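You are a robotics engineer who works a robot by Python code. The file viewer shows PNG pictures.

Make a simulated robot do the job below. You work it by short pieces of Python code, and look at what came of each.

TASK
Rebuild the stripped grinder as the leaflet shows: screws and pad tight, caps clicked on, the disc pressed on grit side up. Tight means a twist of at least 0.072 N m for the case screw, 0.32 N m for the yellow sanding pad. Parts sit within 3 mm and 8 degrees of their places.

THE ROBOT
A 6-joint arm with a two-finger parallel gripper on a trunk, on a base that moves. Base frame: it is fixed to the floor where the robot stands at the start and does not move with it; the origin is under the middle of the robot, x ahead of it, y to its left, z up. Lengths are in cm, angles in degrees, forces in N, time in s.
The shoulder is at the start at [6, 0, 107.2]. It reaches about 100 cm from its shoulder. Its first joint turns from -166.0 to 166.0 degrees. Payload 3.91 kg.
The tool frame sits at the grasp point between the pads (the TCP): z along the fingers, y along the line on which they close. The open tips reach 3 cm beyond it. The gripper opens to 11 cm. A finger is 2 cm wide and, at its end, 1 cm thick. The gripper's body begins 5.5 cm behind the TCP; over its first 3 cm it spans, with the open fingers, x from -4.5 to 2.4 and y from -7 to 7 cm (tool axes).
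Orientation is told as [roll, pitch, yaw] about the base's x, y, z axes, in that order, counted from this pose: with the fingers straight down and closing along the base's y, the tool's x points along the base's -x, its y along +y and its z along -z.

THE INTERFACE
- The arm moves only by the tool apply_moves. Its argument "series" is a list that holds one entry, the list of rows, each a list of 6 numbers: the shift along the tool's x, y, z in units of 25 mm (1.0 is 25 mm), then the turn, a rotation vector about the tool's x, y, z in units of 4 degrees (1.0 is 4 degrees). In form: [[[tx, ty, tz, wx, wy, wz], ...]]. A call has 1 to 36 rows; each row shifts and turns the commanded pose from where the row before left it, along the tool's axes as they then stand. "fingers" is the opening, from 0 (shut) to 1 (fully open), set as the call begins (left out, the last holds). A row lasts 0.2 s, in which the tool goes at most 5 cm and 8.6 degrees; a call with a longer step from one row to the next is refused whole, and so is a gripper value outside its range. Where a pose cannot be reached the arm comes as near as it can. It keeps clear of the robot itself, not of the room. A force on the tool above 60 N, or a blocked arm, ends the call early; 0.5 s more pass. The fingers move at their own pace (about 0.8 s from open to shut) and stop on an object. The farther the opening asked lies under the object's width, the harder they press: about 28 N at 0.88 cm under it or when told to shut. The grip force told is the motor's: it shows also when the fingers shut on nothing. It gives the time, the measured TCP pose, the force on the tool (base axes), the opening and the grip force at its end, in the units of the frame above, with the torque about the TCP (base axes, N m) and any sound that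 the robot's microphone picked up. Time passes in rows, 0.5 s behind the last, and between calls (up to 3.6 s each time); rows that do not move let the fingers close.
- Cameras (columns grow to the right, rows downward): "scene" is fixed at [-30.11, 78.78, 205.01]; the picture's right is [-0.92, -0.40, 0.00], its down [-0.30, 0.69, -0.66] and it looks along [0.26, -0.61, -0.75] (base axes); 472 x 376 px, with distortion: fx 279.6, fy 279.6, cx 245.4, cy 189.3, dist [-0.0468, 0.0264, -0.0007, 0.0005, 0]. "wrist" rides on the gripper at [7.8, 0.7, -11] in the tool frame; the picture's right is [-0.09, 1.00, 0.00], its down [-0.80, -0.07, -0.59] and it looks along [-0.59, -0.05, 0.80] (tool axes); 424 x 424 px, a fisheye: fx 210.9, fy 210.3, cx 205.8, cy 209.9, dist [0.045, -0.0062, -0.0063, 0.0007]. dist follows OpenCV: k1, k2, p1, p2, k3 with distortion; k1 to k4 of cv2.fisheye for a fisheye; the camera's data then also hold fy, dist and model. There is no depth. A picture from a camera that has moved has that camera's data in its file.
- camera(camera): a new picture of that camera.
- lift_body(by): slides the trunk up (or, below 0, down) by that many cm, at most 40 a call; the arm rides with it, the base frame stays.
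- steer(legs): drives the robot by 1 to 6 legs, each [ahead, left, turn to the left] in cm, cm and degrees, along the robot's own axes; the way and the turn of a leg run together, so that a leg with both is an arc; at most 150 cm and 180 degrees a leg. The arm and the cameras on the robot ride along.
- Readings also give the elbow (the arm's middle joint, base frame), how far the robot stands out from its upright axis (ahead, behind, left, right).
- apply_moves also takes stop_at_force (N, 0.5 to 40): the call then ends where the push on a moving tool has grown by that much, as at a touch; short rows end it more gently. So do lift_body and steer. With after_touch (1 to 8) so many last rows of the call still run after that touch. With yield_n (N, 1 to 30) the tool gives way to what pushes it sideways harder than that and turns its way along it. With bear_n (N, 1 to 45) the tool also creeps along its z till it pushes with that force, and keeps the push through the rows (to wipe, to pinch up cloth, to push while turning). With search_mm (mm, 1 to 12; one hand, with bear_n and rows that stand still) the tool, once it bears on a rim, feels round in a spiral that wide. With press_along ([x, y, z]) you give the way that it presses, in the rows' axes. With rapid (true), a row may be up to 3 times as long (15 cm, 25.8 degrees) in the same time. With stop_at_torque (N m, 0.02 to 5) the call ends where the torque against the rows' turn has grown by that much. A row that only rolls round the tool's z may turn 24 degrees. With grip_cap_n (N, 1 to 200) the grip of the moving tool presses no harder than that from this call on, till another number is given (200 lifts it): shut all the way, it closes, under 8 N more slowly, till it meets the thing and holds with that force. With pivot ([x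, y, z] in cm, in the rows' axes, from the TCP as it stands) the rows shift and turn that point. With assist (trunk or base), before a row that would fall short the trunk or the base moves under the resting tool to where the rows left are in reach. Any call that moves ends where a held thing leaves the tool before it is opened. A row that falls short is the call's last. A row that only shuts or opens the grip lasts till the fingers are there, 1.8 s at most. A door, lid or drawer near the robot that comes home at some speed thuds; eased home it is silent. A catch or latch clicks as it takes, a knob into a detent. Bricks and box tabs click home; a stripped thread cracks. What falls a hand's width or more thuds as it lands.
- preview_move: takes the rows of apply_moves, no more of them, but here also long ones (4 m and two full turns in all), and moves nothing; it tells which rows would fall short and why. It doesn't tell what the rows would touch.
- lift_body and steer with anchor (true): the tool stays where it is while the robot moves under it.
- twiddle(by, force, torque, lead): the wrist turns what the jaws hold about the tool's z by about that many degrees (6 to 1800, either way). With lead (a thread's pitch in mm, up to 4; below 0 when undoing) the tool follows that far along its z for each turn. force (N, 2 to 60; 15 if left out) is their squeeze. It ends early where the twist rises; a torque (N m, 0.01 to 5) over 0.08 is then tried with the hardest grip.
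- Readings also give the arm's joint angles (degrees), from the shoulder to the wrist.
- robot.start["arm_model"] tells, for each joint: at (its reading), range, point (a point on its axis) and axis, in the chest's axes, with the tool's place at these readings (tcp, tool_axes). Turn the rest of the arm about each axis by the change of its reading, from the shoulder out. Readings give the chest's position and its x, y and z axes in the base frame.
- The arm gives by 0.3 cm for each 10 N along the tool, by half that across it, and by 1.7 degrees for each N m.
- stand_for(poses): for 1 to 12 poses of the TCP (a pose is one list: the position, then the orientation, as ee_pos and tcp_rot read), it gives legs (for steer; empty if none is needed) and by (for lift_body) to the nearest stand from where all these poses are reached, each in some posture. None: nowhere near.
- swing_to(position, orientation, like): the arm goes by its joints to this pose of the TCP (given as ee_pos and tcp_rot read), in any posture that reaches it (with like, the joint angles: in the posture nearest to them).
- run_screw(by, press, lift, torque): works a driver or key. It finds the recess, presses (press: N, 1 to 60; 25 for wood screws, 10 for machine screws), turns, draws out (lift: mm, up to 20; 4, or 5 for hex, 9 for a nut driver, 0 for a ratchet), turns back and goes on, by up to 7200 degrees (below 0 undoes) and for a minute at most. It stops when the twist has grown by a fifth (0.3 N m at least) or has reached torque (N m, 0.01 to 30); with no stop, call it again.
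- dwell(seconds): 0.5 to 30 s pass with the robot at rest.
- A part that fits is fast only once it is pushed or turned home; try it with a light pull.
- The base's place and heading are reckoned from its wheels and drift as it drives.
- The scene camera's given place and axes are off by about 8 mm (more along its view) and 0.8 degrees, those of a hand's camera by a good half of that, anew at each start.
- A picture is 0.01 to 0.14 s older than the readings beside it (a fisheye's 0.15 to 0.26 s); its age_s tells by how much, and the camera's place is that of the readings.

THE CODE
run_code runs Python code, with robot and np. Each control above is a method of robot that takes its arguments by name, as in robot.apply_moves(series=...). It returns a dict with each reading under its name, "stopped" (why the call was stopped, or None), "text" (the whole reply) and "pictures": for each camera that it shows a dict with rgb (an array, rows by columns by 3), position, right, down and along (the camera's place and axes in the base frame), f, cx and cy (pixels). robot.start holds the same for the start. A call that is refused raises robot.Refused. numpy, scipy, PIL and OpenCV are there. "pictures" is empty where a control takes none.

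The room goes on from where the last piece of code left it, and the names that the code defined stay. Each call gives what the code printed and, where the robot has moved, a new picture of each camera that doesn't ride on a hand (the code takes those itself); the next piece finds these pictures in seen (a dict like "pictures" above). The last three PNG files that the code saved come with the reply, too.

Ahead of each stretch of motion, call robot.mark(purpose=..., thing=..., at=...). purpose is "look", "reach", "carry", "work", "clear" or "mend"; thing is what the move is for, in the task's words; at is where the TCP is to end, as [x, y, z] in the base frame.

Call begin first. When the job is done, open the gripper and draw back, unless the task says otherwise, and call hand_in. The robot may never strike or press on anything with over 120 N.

Request:
begin()

```text
The code runs in /workdir/runs/start0.
t: 0.0
ee_pos: [8.64, 32.75, 118.52]
tcp_rot: [0.0, 0.0, -0.1]
wrist_force: [0.0, 0.3, 0.2]
ft_torque: [-0.02, 0.01, 0.03]
opening: 11.01
grasp_force: 0.0
joint angles: [-96.6, 3.5, 0.0, 96.7, 0.0, 79.8, 96.6]
elbow: [6.38, -2.35, 150.14]
trunk travel left (down, up): [-48.7, 5.3]
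robot x, y, heading: [0.15, 0.38, 0.1]
stands out: [28.0, 28.0, 39.8, 28.0]
chest position: [-0.05, 0.03, 107.15]
chest axes: [[1.0, 0.0, 0.0005], [0.0, 1.0, -0.0007], [-0.0005, 0.0007, 1.0]]
at 0 s; pictures: scene
```

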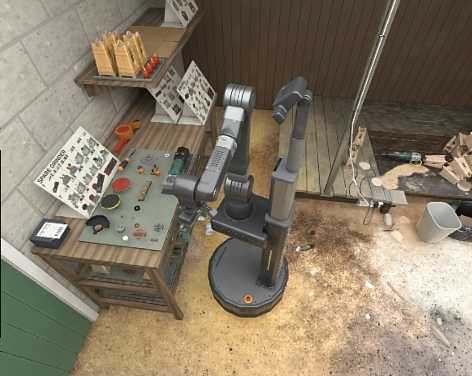

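```python
from PIL import Image
import cv2
print(robot.start.keys())
print(robot.start['arm_model'])
s=robot.start['pictures']['scene']
print({k:v for k,v in s.items() if k!='rgb'})
im=Image.fromarray(s['rgb']).crop((20,90,240,290)).resize((1320,1200),Image.LANCZOS); im.save('s.png')
r=robot.camera(camera='wrist')
w=r['pictures']['wrist']
print({k:v for k,v in w.items() if k!='rgb'})
Image.fromarray(w['rgb']).resize((1060,1060),Image.LANCZOS).save('w.png')
print(r['text'])
```

```text
dict_keys(['stopped', 'text', 't', 'ee_pos', 'tcp_rot', 'wrist_force', 'ft_torque', 'opening', 'grasp_force', 'joint angles', 'elbow', 'trunk travel left (down, up)', 'robot x, y, heading', 'stands out', 'chest position', 'chest axes', 'pictures', 'arm_model'])
{'at': [-96.6, 3.53, 0.0, 96.72, 0.0, 79.76, 96.6], 'range': [[-164.0, 164.0], [-84.0, 118.0], [0.0, 0.0], [2.0, 152.0], [-164.0, 164.0], [-115.0, 115.0], [-172.0, 172.0]], 'point': [[6.04, -0.06, -17.99], [6.05, -0.07, 0.01], [5.97, 0.71, 12.88], [6.34, -2.43, 43.23], [5.14, 7.95, 36.27], [8.84, 32.63, 31.93], [8.84, 32.64, 24.93]], 'axis': [[-0.0005, 0.0007, -1.0], [-0.9934, -0.1149, 0.0004], [0.0, 0.0, 0.0], [-0.9934, -0.1149, 0.0004], [-0.1131, 0.9777, -0.1772], [-0.9934, -0.1149, 0.0004], [-0.0004, 0.0006, -1.0]], 'slides': [False, False, False, False, False, False, False], 'tcp': [8.83, 32.65, 11.43], 'tool_axes': [[-1.0, 0.0, 0.0004], [0.0, 1.0, 0.0006], [-0.0004, 0.0006, -1.0]]}
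{'position': array([-30.11,  78.78, 205.01]), 'right': array([-0.9179, -0.3969,  0.    ]), 'down': array([-0.2978,  0.6887, -0.6611]), 'along': array([ 0.2624, -0.6068, -0.7503]), 'f': 279.6, 'cx': 245.4, 'cy': 189.3, 'fy': 279.6, 'dist': array([-0.0468,  0.0264, -0.0007,  0.0005,  0.    ]), 'model': 'radial', 'age_s': 0.094}
{'position': array([  1.08,  33.5 , 129.49]), 'right': array([ 0.0866,  0.9962, -0.002 ]), 'down': array([ 0.8006, -0.0684,  0.5953]), 'along': array([ 0.5929, -0.0531, -0.8035]), 'f': 210.9, 'cx': 205.8, 'cy': 209.9, 'fy': 210.3, 'dist': array([ 0.045 , -0.0062, -0.0063,  0.0007]), 'model': 'fisheye', 'age_s': 0.167}
taken
at 0 s; pictures: s.png, w.png
```

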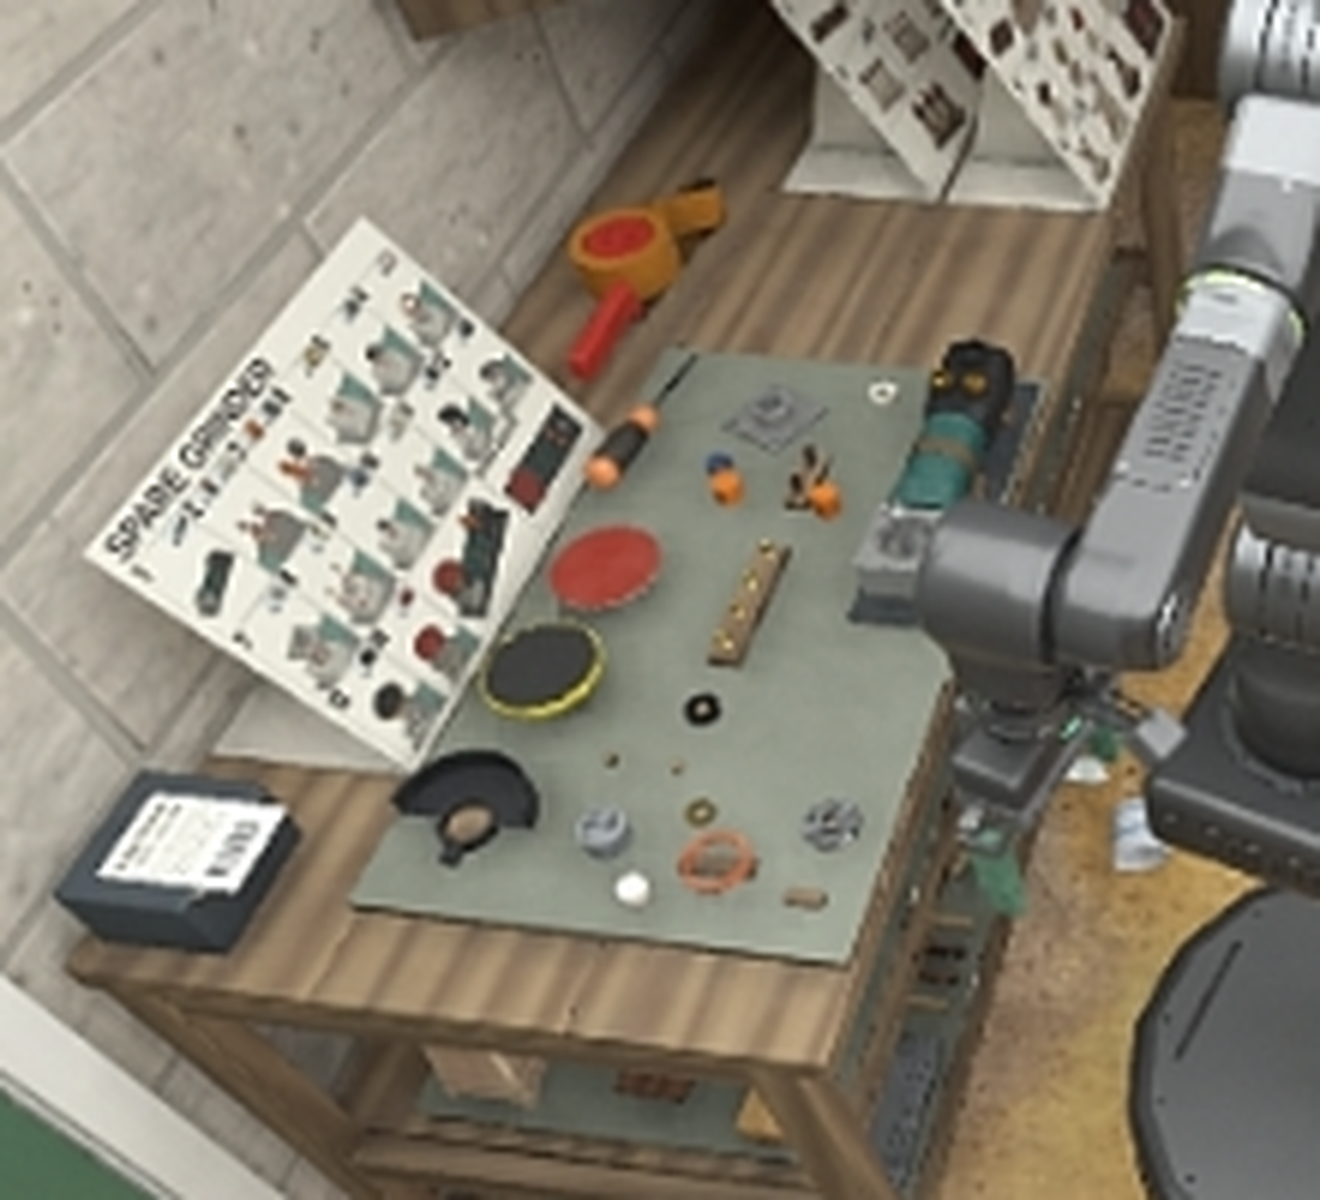

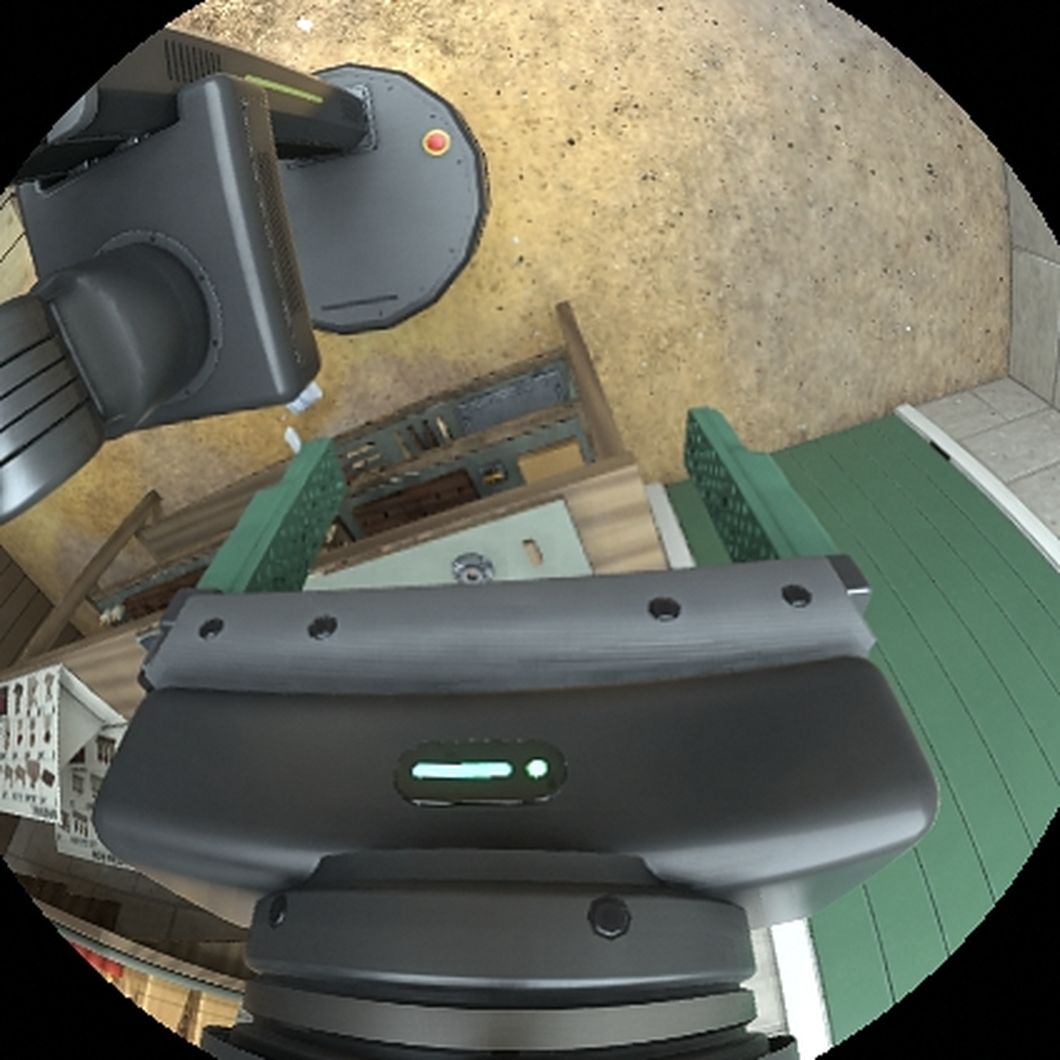

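```python
from scipy.spatial.transform import Rotation as Rot
np.set_printoptions(precision=2,suppress=True,linewidth=150)
def ray(c,u,v):
    K=np.array([[c['f'],0,c['cx']],[0,c['fy'],c['cy']],[0,0,1.]])
    if c['model']=='fisheye':
        x=(u-c['cx'])/c['f']; y=(v-c['cy'])/c['fy']; td=np.hypot(x,y); k=c['dist']; t=td
        for _ in range(30):
            t=td/(1+k[0]*t**2+k[1]*t**4+k[2]*t**6+k[3]*t**8)
        d=np.array([np.sin(t)*x/max(td,1e-9),np.sin(t)*y/max(td,1e-9),np.cos(t)])
    else:
        p=cv2.undistortPoints(np.array([[[u,v]]],float),K,np.array(c['dist'],float))[0,0]; d=np.array([p[0],p[1],1.])
    d=d[0]*np.array(c['right'])+d[1]*np.array(c['down'])+d[2]*np.array(c['along'])
    return np.array(c['position'],float),d/np.linalg.norm(d)
def proj(c,P):
    P=np.asarray(P,float); q=P-np.array(c['position'])
    x=q@np.array(c['right']); y=q@np.array(c['down']); z=q@np.array(c['along']); k=c['dist']
    if c['model']=='fisheye':
        r=np.hypot(x,y); t=np.arctan2(r,z); td=t*(1+k[0]*t**2+k[1]*t**4+k[2]*t**6+k[3]*t**8)
        return np.stack([c['cx']+c['f']*td*x/np.maximum(r,1e-9),c['cy']+c['fy']*td*y/np.maximum(r,1e-9)],-1)
    x=x/z;y=y/z;r2=x*x+y*y;f=1+k[0]*r2+k[1]*r2**2+k[4]*r2**3
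    xd=x*f+2*k[2]*x*y+k[3]*(r2+2*x*x); yd=y*f+k[2]*(r2+2*y*y)+2*k[3]*x*y
    return np.stack([c['cx']+c['f']*xd,c['cy']+c['fy']*yd],-1)
def onz(c,u,v,z):
    o,d=ray(c,u,v); return o+d*(z-o[2])/d[2]
def tri(rays):
    A=np.zeros((3,3));b=np.zeros(3)
    for o,d in rays:
        M=np.eye(3)-np.outer(d,d);A+=M;b+=M@o
    p=np.linalg.solve(A,b)
    return p,[round(float(np.linalg.norm(np.cross(p-o,d))),2) for o,d in rays]
S0=s;W0=w
sc=lambda x,y:(20+(x+.5)/6-.5,90+(y+.5)/6-.5)
wc=lambda x,y:((x+.5)/2.5-.5,(y+.5)/2.5-.5)
for a,b in [((832,823),(473,570)),((805,897),(532,552)),((848,962),(564,500)),((833,1065),(636,463))]:
    print(tri([ray(S0,*sc(*a)),ray(W0,*wc(*b))]))
```

```text
(array([41.42, 24.3 , 84.96]), [1.49, 1.49])
(array([38.57, 31.45, 85.93]), [1.43, 1.43])
(array([31.02, 35.32, 87.48]), [1.37, 1.37])
(array([27.59, 42.61, 86.76]), [1.17, 1.17])
at 0 s; pictures: none, as the robot has not moved
```

```python
from PIL import ImageDraw
def ortho(c,x0,x1,y0,y1,z,ppc=12,grid=5,fn=None):
    # picture: up = +x, left = +y
    H=int((x1-x0)*ppc);W=int((y1-y0)*ppc)
    X=x1-(np.arange(H)+.5)/ppc;Y=y1-(np.arange(W)+.5)/ppc
    P=np.stack(np.broadcast_arrays(X[:,None],Y[None,:],z),-1)
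    uv=proj(c,P).astype(np.float32)
    o=cv2.remap(c['rgb'],uv[...,0],uv[...,1],cv2.INTER_CUBIC)
    im=Image.fromarray(o);d=ImageDraw.Draw(im)
    if grid:
        for x in np.arange(np.ceil(x0/grid)*grid,x1,grid):
            r=(x1-x)*ppc; d.line([(0,r),(12,r)],fill=(255,255,0)); d.text((14,r-5),'%g'%round(x,2),fill=(255,255,0))
            for y in np.arange(np.ceil(y0/grid)*grid,y1,grid):
                cc=(y1-y)*ppc; d.line([(cc-2,r),(cc+2,r)],fill=(0,255,255)); d.line([(cc,r-2),(cc,r+2)],fill=(0,255,255))
        for y in np.arange(np.ceil(y0/grid)*grid,y1,grid):
            cc=(y1-y)*ppc; d.line([(cc,0),(cc,12)],fill=(255,255,0)); d.text((cc-5,14),'%g'%round(y,2),fill=(255,255,0))
    if fn: im.save(fn)
    return im
ortho(S0,15,110,-60,55,86,ppc=11,fn='o.png')
for p in [(405,772),(607,437),(85,553),(362,217)]:
    print(p,[onz(S0,*sc(*p),z) for z in (86,100,110)])
```

```text
(405, 772) [array([79.94, 34.3 , 86.  ]), array([ 66.99,  39.53, 100.  ]), array([ 57.75,  43.27, 110.  ])]
(607, 437) [array([92.03, -7.05, 86.  ]), array([ 77.66,   3.05, 100.  ]), array([ 67.4 ,  10.26, 110.  ])]
(85, 553) [array([129.01,  26.94,  86.  ]), array([110.29,  33.04, 100.  ]), array([ 96.92,  37.4 , 110.  ])]
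(362, 217) [array([145.61, -26.1 ,  86.  ]), array([124.94, -13.76, 100.  ]), array([110.17,  -4.95, 110.  ])]
at 0 s; pictures: o.png
```

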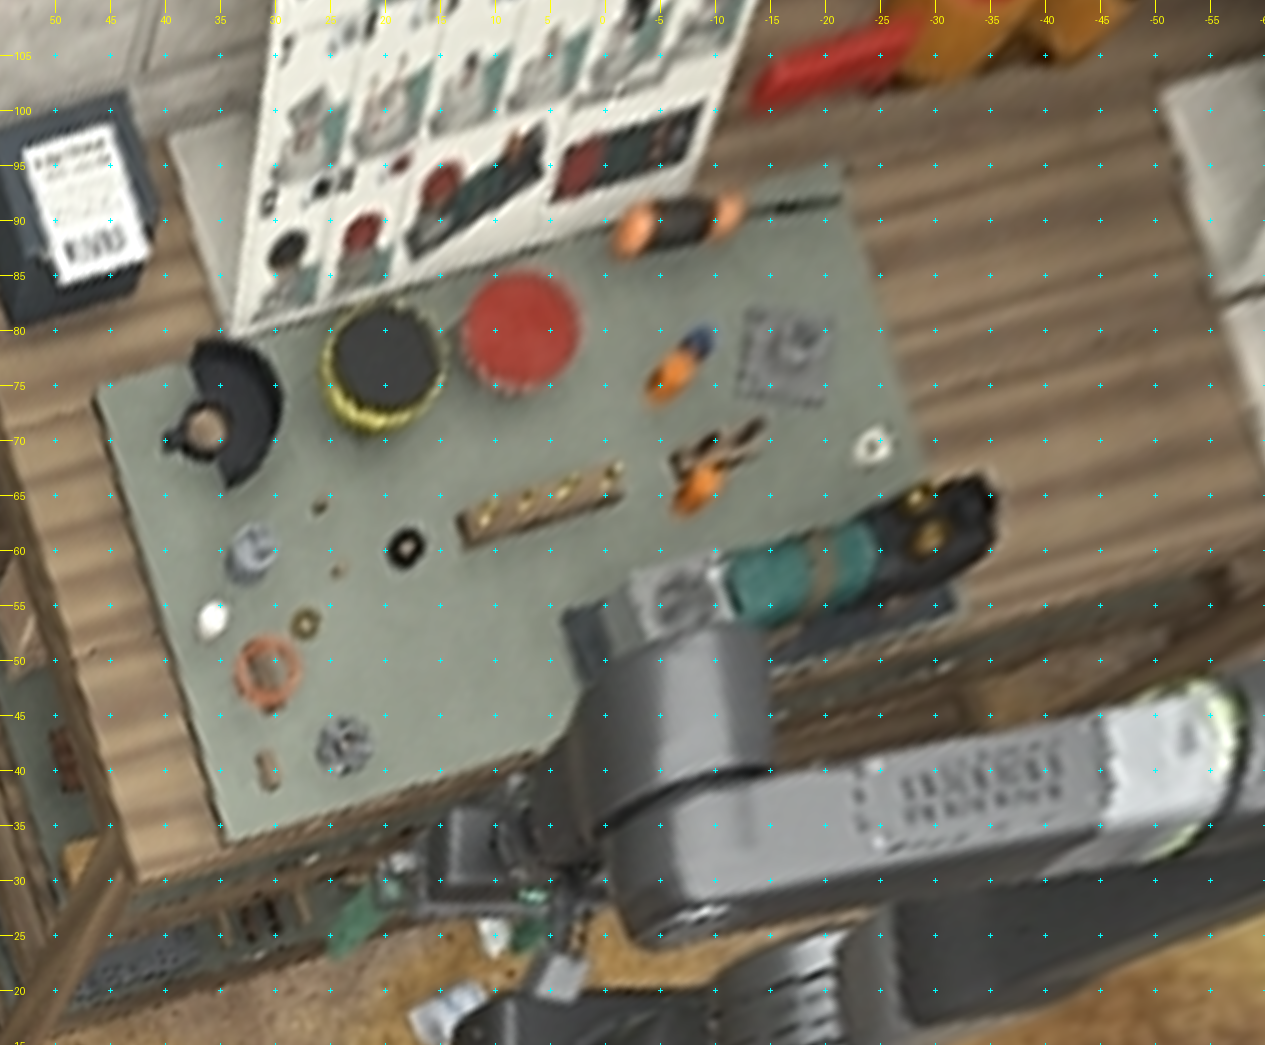

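```python
R0=np.diag([-1.,1,-1])
def RM(rpy): return Rot.from_euler('xyz',rpy,degrees=True).as_matrix()@R0
def RPY(R): return Rot.from_matrix(R@R0.T).as_euler('xyz',degrees=True)
last=robot.start
def cur(): return np.array(last['ee_pos'],float),RM(last['tcp_rot'])
def rows_from(poses,p=None,R=None):
    if p is None: p,R=cur()
    rows=[]
    for q,Q in poses:
        t=R.T@(q-p)/2.5; w=Rot.from_matrix(R.T@Q).as_rotvec(degrees=True)/4
        rows.append([float(x) for x in (*t,*w)]); p,R=q,Q
    return rows
def plan(wps,v=4.0,w=7.5,p=None,R=None,ease=True,blend=True):
    # wps: list of (pos, rpy or R); even steps along the way, corners rounded, eased at the ends
    if p is None: p,R=cur()
    P=[p];Rs=[R]
    for q,o in wps:
        P.append(np.array(q,float)); Rs.append(Rs[-1] if o is None else (np.array(o) if np.ndim(o)==2 else RM(o)))
    L=[max(np.linalg.norm(P[i+1]-P[i])/v,np.linalg.norm(Rot.from_matrix(Rs[i].T@Rs[i+1]).as_rotvec(degrees=True))/w,1e-6) for i in range(len(wps))]
    C=np.r_[0,np.cumsum(L)];T=C[-1]
    n=int(np.ceil(T-1e-9))
    if ease and T>1.5:
        n=int(np.ceil(T+1.3)); wts=np.ones(n); wts[0]=.5; wts[-1]=.35
        if n>3: wts[-2]=.85
    else:
        n=max(n,1); wts=np.ones(n)
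    ss=np.cumsum(wts)/wts.sum()*T
    out=[]
    for s_ in ss:
        i=min(np.searchsorted(C,s_-1e-9)-1,len(L)-1); i=max(i,0); a=(s_-C[i])/L[i]
        out.append((P[i]+a*(P[i+1]-P[i]),Rs[i]@Rot.from_rotvec(a*Rot.from_matrix(Rs[i].T@Rs[i+1]).as_rotvec()).as_matrix()))
    return out
def rep(r):
    print('t',r['t'],'pos',r['ee_pos'],'rot',r['tcp_rot'],'F',r['wrist_force'],'T',r['ft_torque'],'open',r['opening'],'grip',r['grasp_force'],'| stopped:',r['stopped'])
    known=('t:','ee_pos','tcp_rot','wrist_force','ft_torque','opening','grasp_force','joint angles','elbow','trunk travel','robot x','stands out','chest')
    ex=[l for l in r['text'].split('\n') if l.strip() and not l.startswith(known)]
    print('   J',r['joint angles'],'chest',r['chest position'],ex)
def do(rows,quiet=False,**k):
    global last
    r=robot.apply_moves(series=[rows],**k); last=r
    if not quiet: rep(r)
    return r
def go(wps,v=4.0,w=7.5,hold=0,ease=True,**k):
    rows=rows_from(plan(wps,v,w,ease=ease))+[[0.]*6]*hold
    while len(rows)>36:
        r=do(rows[:36],**k); rows=rows[36:]
        if r['stopped']: return r
    return do(rows,**k)
def prev(wps):
    p,R=cur()
    print(robot.preview_move(series=[rows_from([(np.array(q,float),o if np.ndim(o)==2 else RM(o)) for q,o in wps])])['text'])
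pics={}
def snap(name,fn='w.png',sz=1272):
    c=robot.camera(camera='wrist')['pictures']['wrist']; c['tcp']=cur(); pics[name]=c
    if fn: Image.fromarray(c['rgb']).resize((sz,sz),Image.LANCZOS).save(fn)
    return c
prev([((52,12,108),(0,0,16)),((72,10,114),(0,-50,16))])
robot.mark(purpose='look',thing='leaflet and parts',at=[52,12,108])
go([((30,26,116),(0,0,8)),((52,12,108),(0,0,16))])
c=snap('a1')
ortho(c,25,100,-40,50,86,ppc=14,fn='o.png')
```

```text
every row is in reach
t 3.3 pos [52.33, 12.16, 108.11] rot [0.1, 0.1, 16.0] F [0.3, 0.3, -0.4] T [0.01, 0.02, -0.02] open 11.01 grip 0.0 | stopped: None
   J [-22.5, 28.5, 0.0, 84.7, 0.1, 66.8, 6.4] chest [0.11, -0.06, 107.34] ["joints allow a turn about the tool's z of: [160.0, -170.0]"]
at 3 s; pictures: scene, w.png, o.png
```

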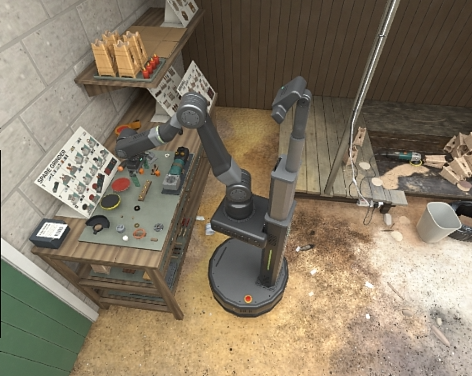

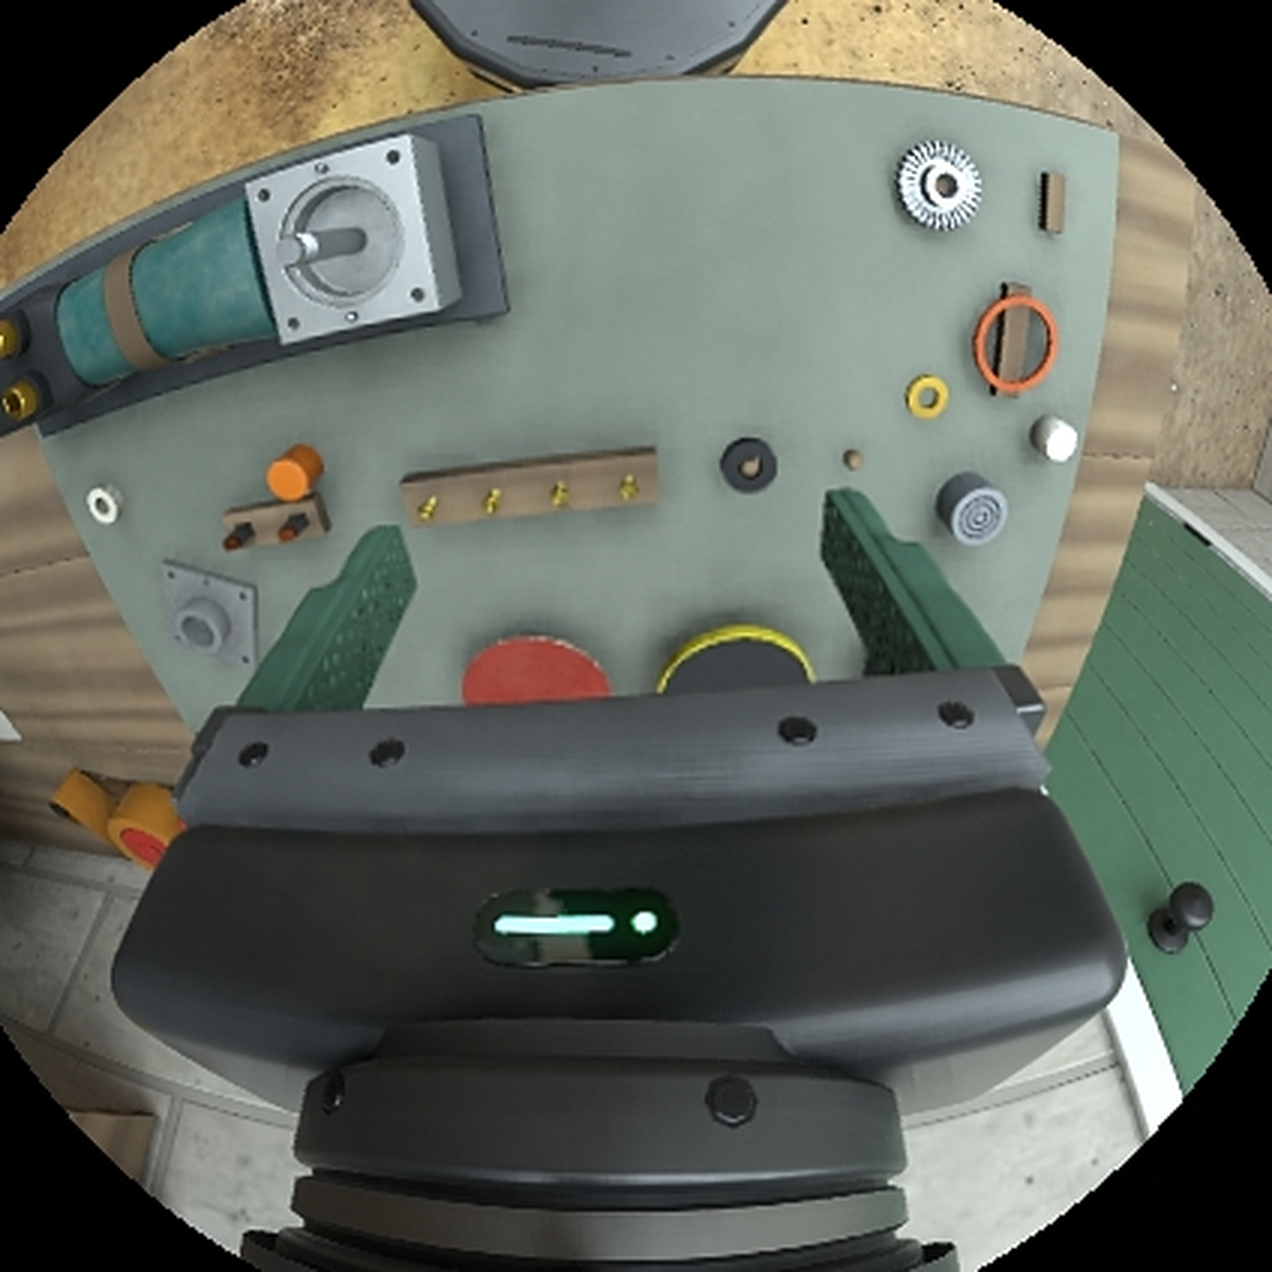

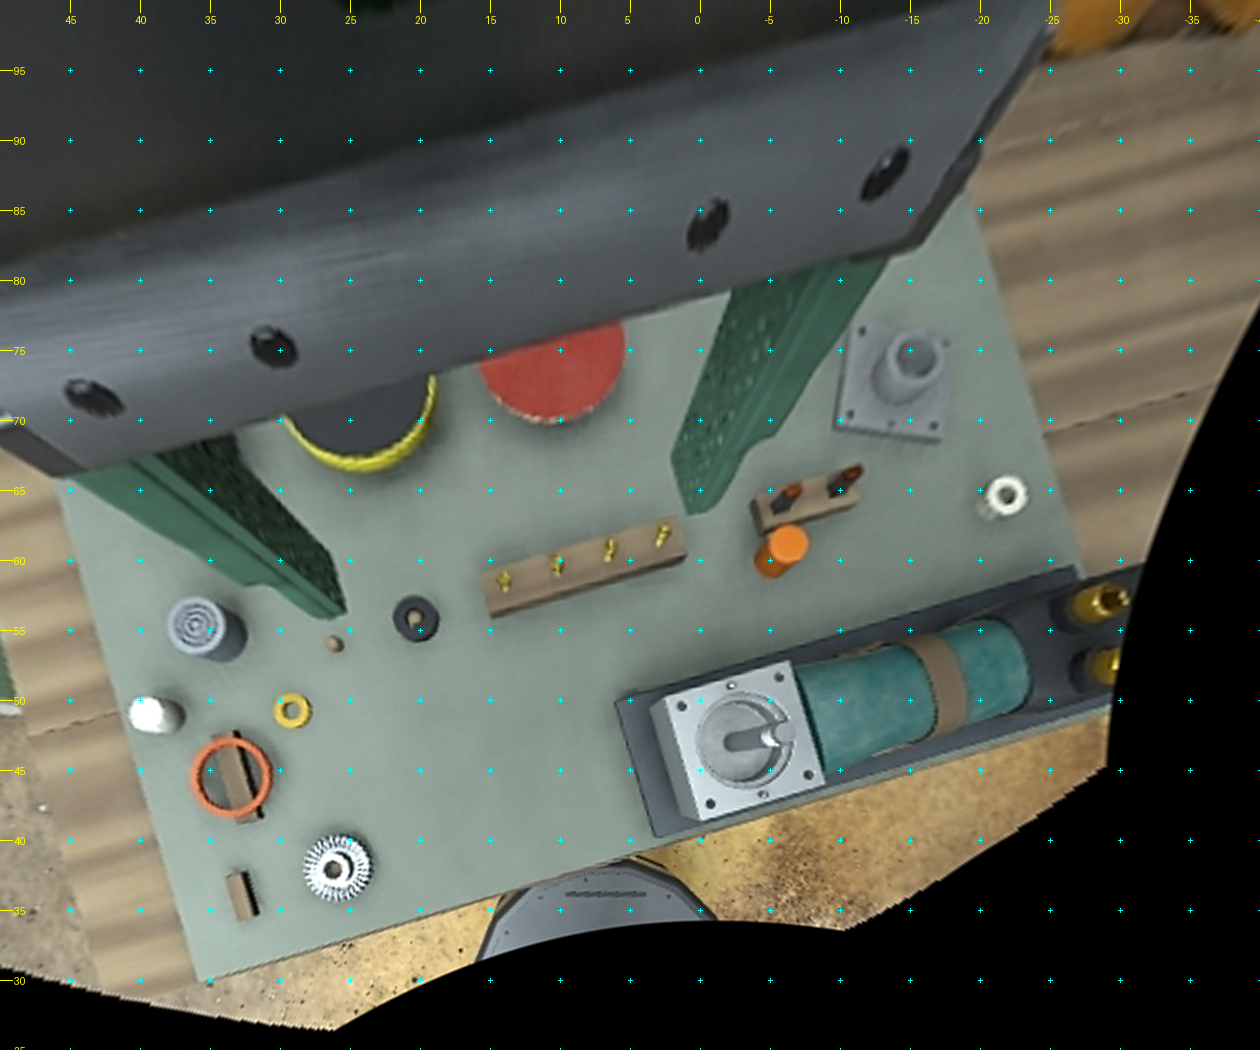

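```python
w3=lambda x,y:((x+.5)/3-.5,(y+.5)/3-.5)
A1=pics['a1']
for a,b,s_ in [((473,570),(940,186),(832,823)),((564,500),(1118,133),(848,962)),((532,552),(1053,202),(805,897))]:
    print(tri([ray(W0,*wc(*a)),ray(A1,*w3(*b))]), tri([ray(S0,*sc(*s_)),ray(A1,*w3(*b))]))
S1=seen['scene']
Image.fromarray(S1['rgb']).crop((20,90,240,290)).resize((1320,1200),Image.LANCZOS).save('s.png')
```

```text
(array([38.19, 25.58, 86.75]), [0.03, 0.03]) (array([39.32, 24.78, 89.64]), [0.79, 0.79])
(array([30.05, 35.6 , 86.43]), [0.13, 0.13]) (array([31.4 , 34.57, 88.37]), [0.77, 0.77])
(array([36.17, 32.14, 86.84]), [0.02, 0.02]) (array([37.4 , 31.32, 89.1 ]), [0.89, 0.89])
at 3 s; pictures: s.png
```

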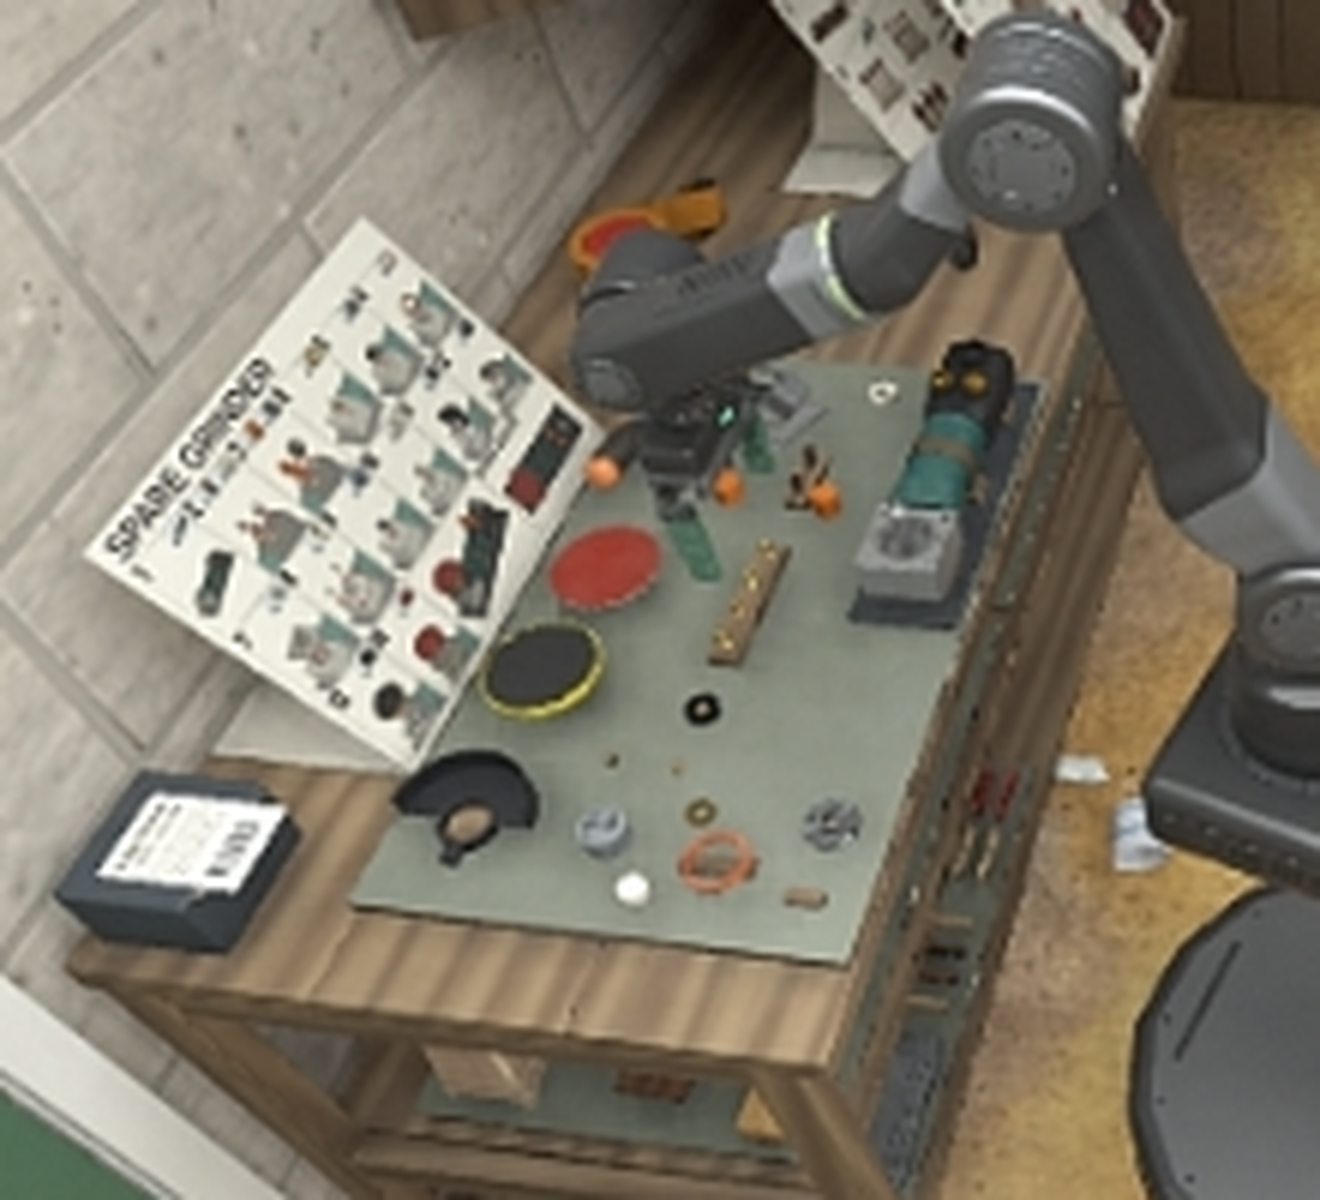

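```python
prev([((80.3,15.1,110),(0,-50,16))])
robot.mark(purpose='look',thing='leaflet',at=[80.3,15.1,110])
go([((80.3,15.1,110),(0,-50,16))])
c=snap('L1')
Image.fromarray(c['rgb'][:260][::-1,::-1]).resize((424*4,260*4),Image.LANCZOS).save('w.png')
```

```text
every row is in reach
t 5.6 pos [80.29, 15.25, 110.16] rot [-0.2, -50.0, 16.1] F [0.2, 0.8, 1.2] T [-0.02, -0.02, 0.02] open 11.01 grip 0.1 | stopped: None
   J [-16.7, 46.1, 0.0, 64.4, -1.9, 19.4, 2.1] chest [0.07, 0.09, 107.15] ["joints allow a turn about the tool's z of: [170.0, -170.0]"]
at 6 s; pictures: scene, w.png
```

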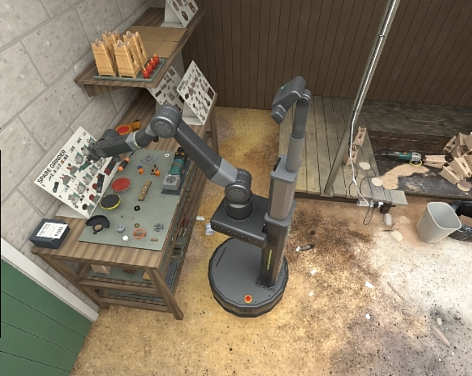

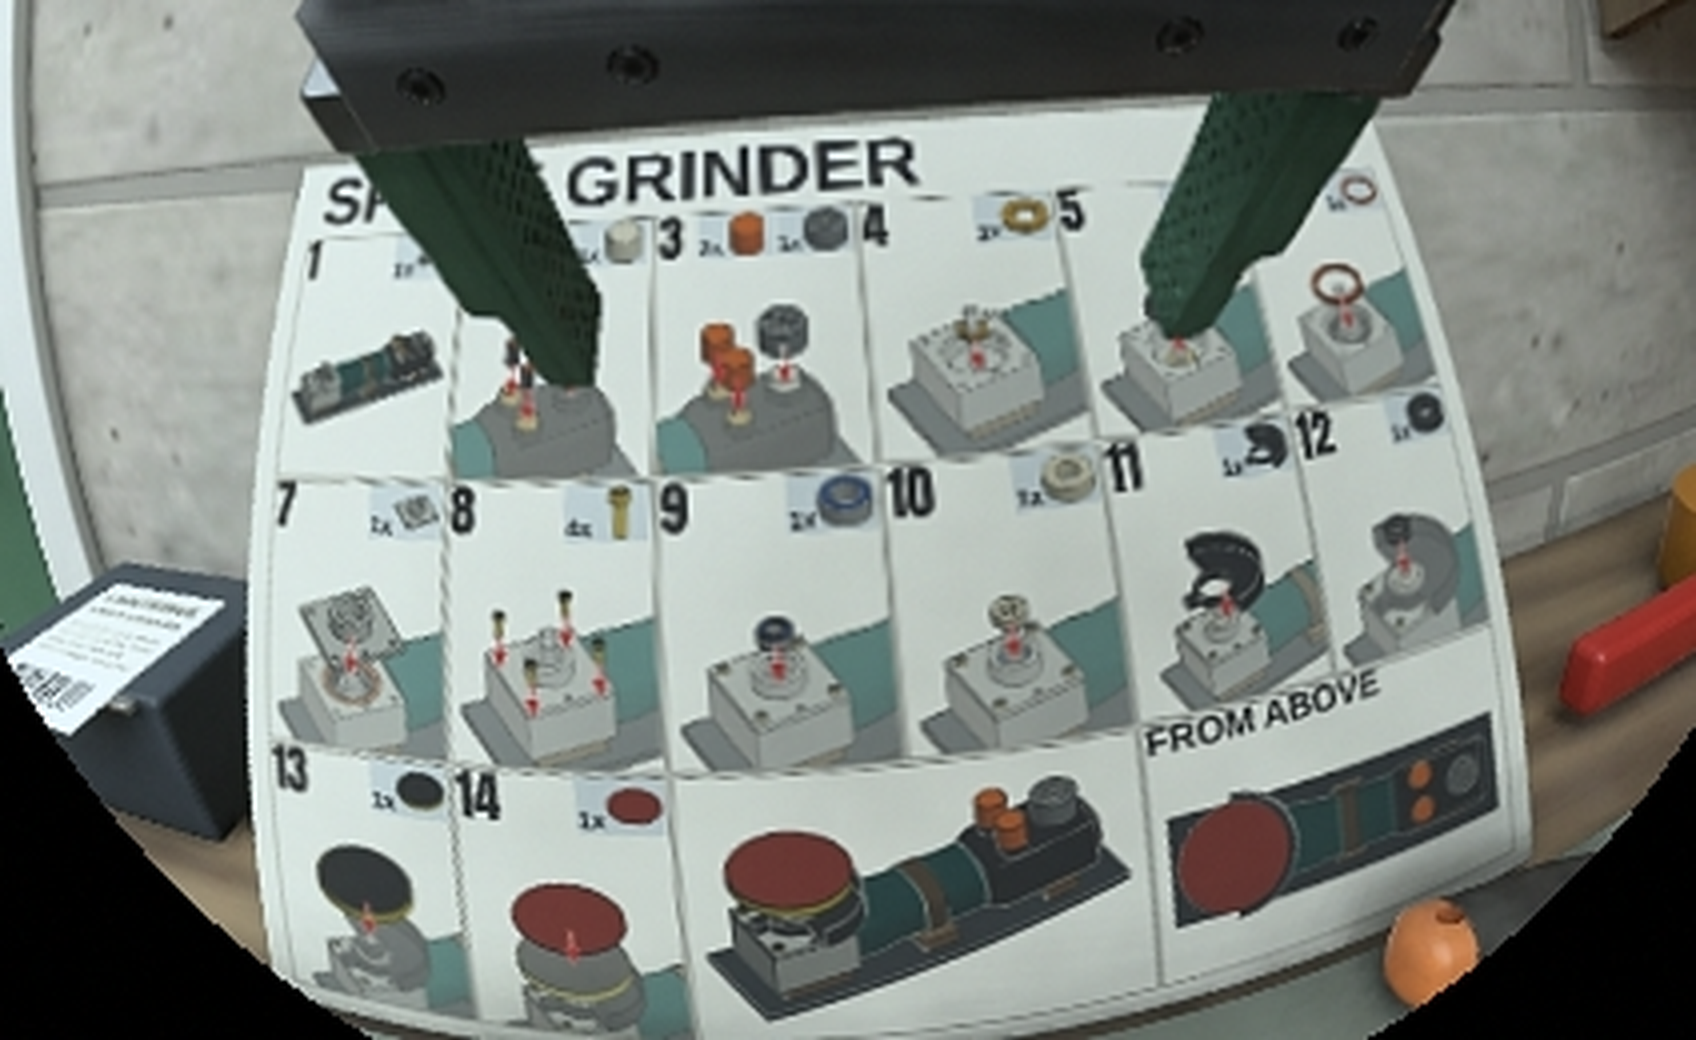

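```python
def snapn(name,n=4):
    cs=[robot.camera(camera='wrist')['pictures']['wrist'] for _ in range(n)]
    c=dict(cs[-1]); c['rgb']=np.mean([x['rgb'].astype(float) for x in cs],0).round().astype(np.uint8); c['tcp']=cur(); pics[name]=c
    return c
def plane_view(c,O,ex,ey,w,h,ppc=30,fn=None):
    U=(np.arange(int(w*ppc))+.5)/ppc;V=(np.arange(int(h*ppc))+.5)/ppc
    P=np.array(O)+U[None,:,None]*np.array(ex)+V[:,None,None]*np.array(ey)
    uv=proj(c,P).astype(np.float32)
    im=Image.fromarray(cv2.remap(c['rgb'],uv[...,0],uv[...,1],cv2.INTER_LANCZOS4))
    if fn: im.save(fn)
    return im
L1=snapn('L1')
fl=lambda x,y:(423-((x+.5)/4-.5),259-((y+.5)/4-.5))
print(onz(L1,*fl(1531,866),86.4),onz(L1,*fl(280,990),86.4))
ex=np.array([np.sin(np.radians(16)),-np.cos(np.radians(16)),0]); fw=np.array([np.cos(np.radians(16)),np.sin(np.radians(16)),0])
up=fw*np.sin(np.radians(29))+np.array([0,0,np.cos(np.radians(29))])
O=onz(L1,*fl(1531,866),86.4)-44*ex+31*up
plane_view(L1,O,ex,-up,45,32,36,'l1.png')
robot.mark(purpose='look',thing='leaflet',at=[87.5,17.1,114])
go([((87.5,17.1,114),(0,-54,16))])
L2=snapn('L2')
plane_view(L2,O,ex,-up,45,24,36,'l2.png')
```

```text
[86.75 -4.35 86.4 ] [75.43 34.95 86.4 ]
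t 7.5 pos [87.26, 16.93, 113.98] rot [0.2, -54.0, 15.8] F [-0.5, 0.5, 0.1] T [-0.01, 0.01, 0.01] open 11.01 grip 0.1 | stopped: None
   J [-16.2, 53.0, 0.0, 46.6, -0.3, 26.4, 0.4] chest [0.08, 0.09, 107.15] ["joints allow a turn about the tool's z of: [170.0, -170.0]"]
at 8 s; pictures: scene, l1.png, l2.png
```

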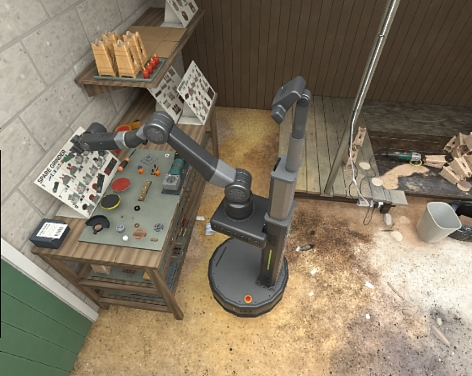

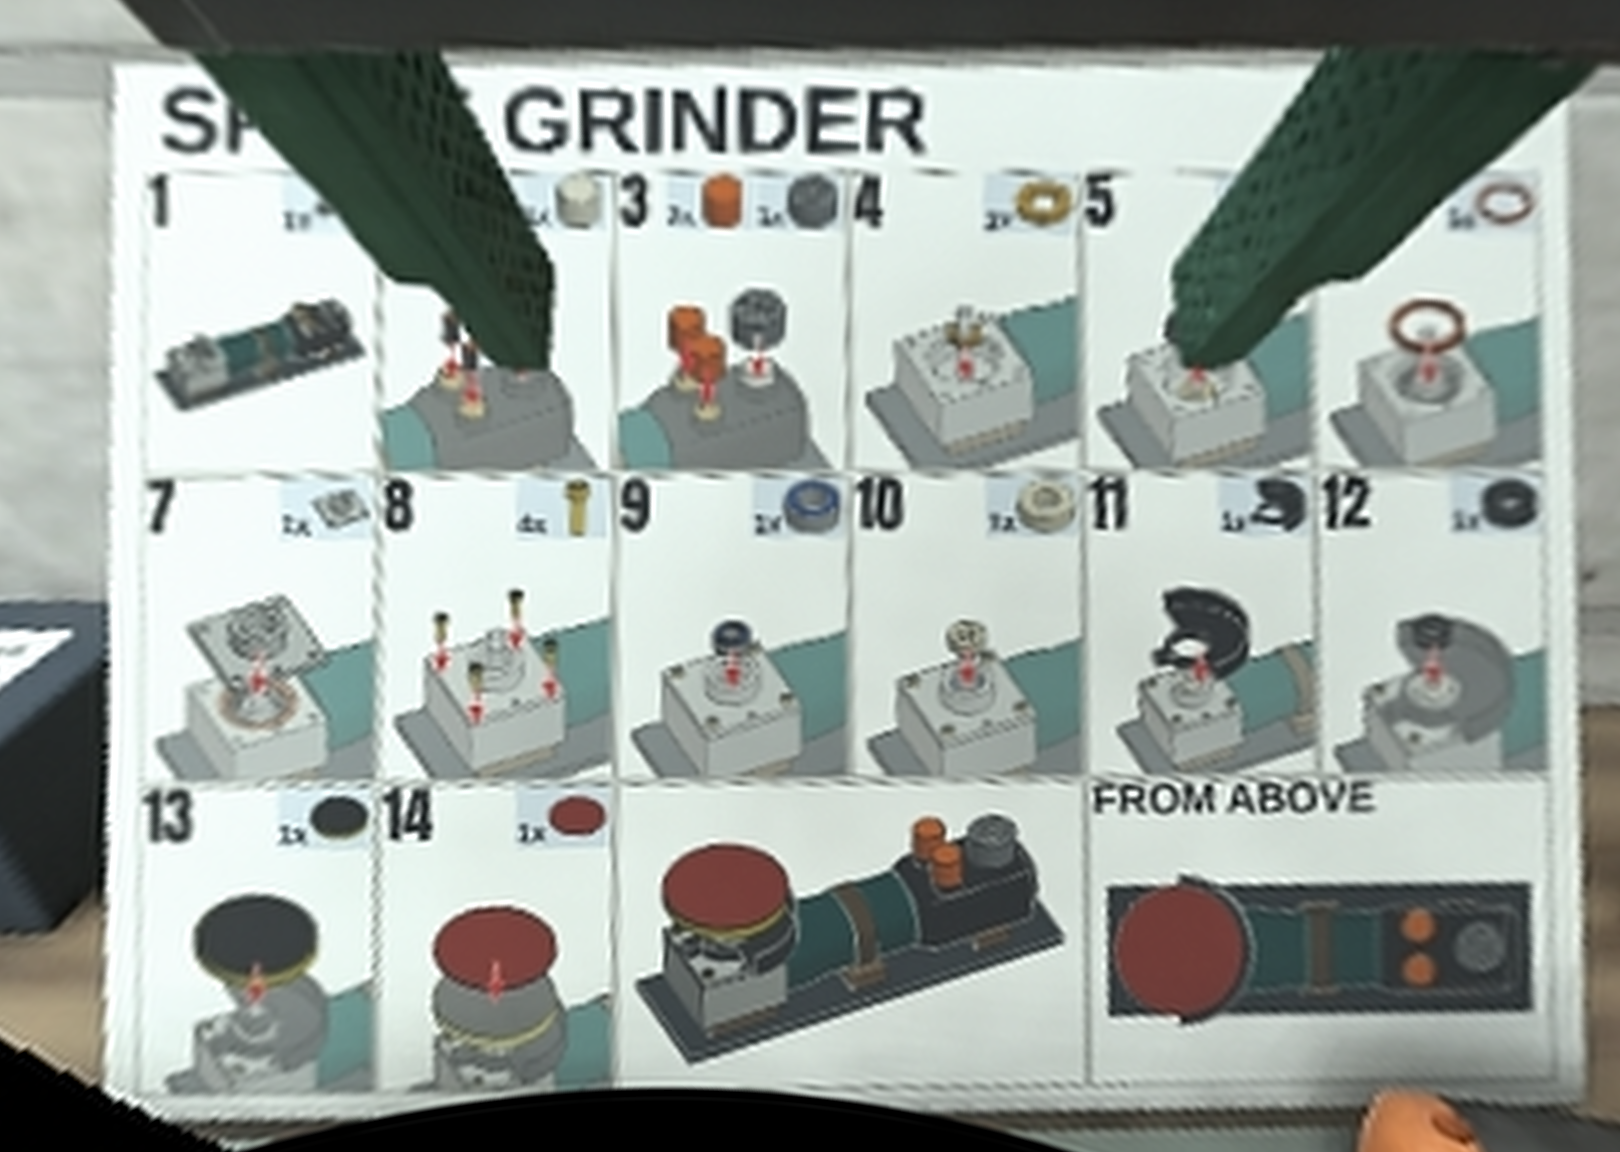

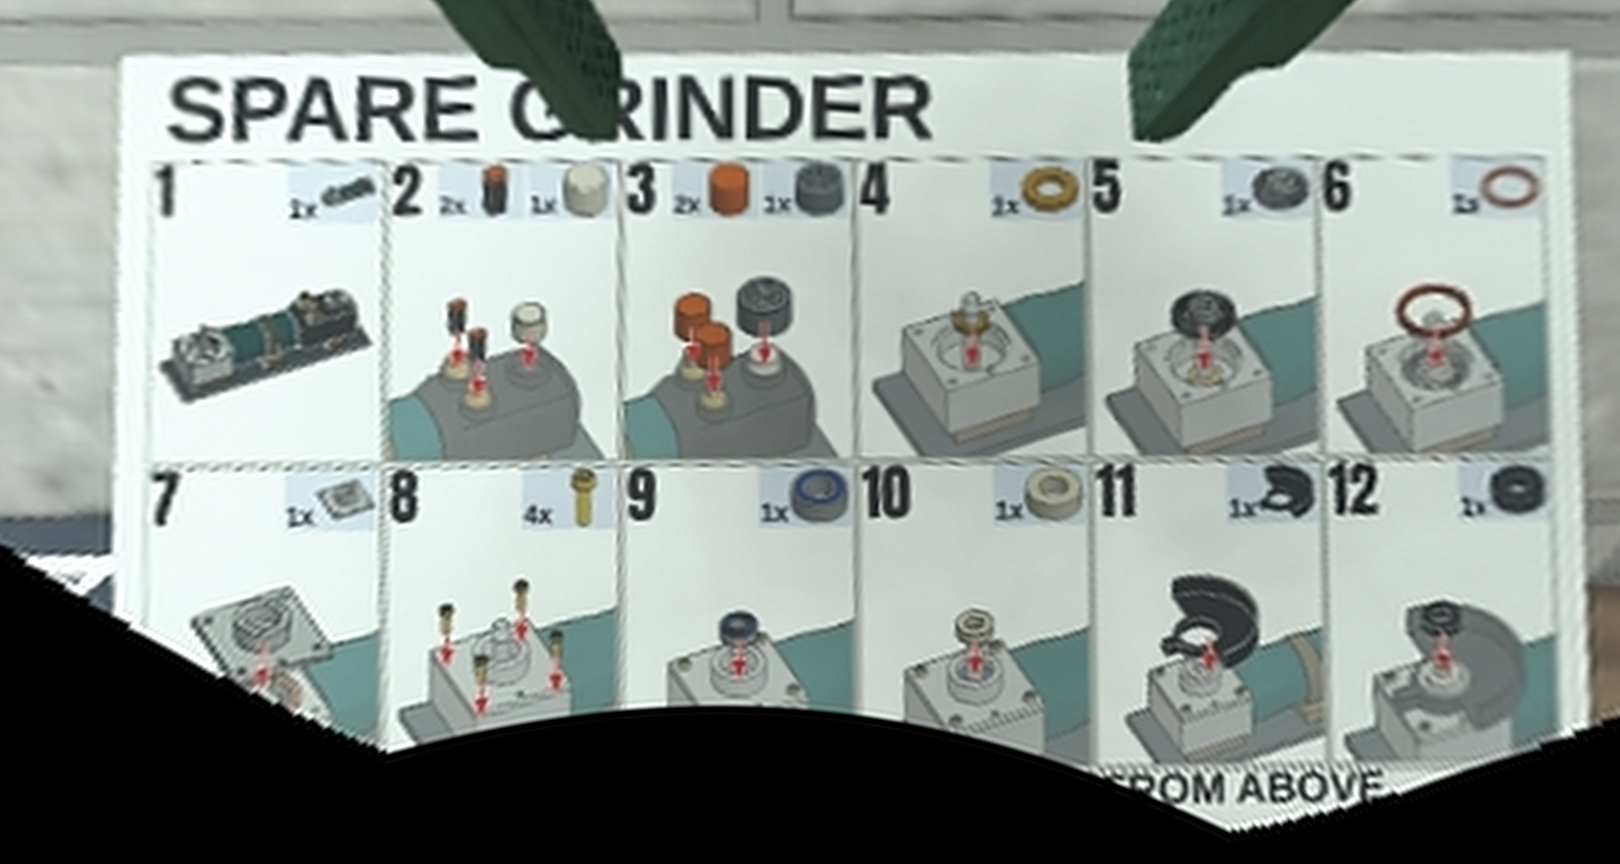

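```python
def camR(c): return np.stack([c['right'],c['down'],c['along']],1)
W0['tcp']=(np.array(robot.start['ee_pos']),RM(robot.start['tcp_rot'])); pics['w0']=W0
for k,c in pics.items():
    p,R=c['tcp']; print(k,R.T@(c['position']-p), np.round(R.T@camR(c),4).ravel().tolist())
robot.mark(purpose='reach',thing='brush',at=[76,2,103])
go([((76,2,103),(0,-8,16))])
c=snapn('a2')
Image.fromarray(c['rgb'][:260][::-1,::-1]).resize((424*4,260*4),Image.LANCZOS).save('w.png')
```

```text
a1 [  7.85   0.69 -10.85] [-0.0874, -0.8014, -0.5918, 0.9962, -0.0703, -0.0519, -0.0001, -0.594, 0.8044]
L1 [  7.86   0.72 -10.95] [-0.087, -0.8013, -0.5918, 0.9962, -0.07, -0.0517, -0.0, -0.5942, 0.8044]
L2 [  7.75   0.45 -10.89] [-0.0856, -0.8019, -0.5913, 0.9964, -0.0682, -0.0517, 0.0012, -0.5936, 0.8048]
w0 [  7.56   0.74 -10.97] [-0.0849, -0.8007, -0.593, 0.9963, -0.067, -0.0521, 0.002, -0.5953, 0.8035]
t 9.7 pos [76.25, 1.88, 102.69] rot [-0.2, -8.0, 16.2] F [0.7, -0.3, 0.0] T [0.01, 0.02, 0.0] open 11.01 grip 0.0 | stopped: None
   J [-6.5, 55.6, 0.0, 46.1, 1.2, 70.2, -10.0] chest [0.1, 0.05, 107.15] ["joints allow a turn about the tool's z of: [180.0, -160.0]"]
at 10 s; pictures: scene, w.png
```

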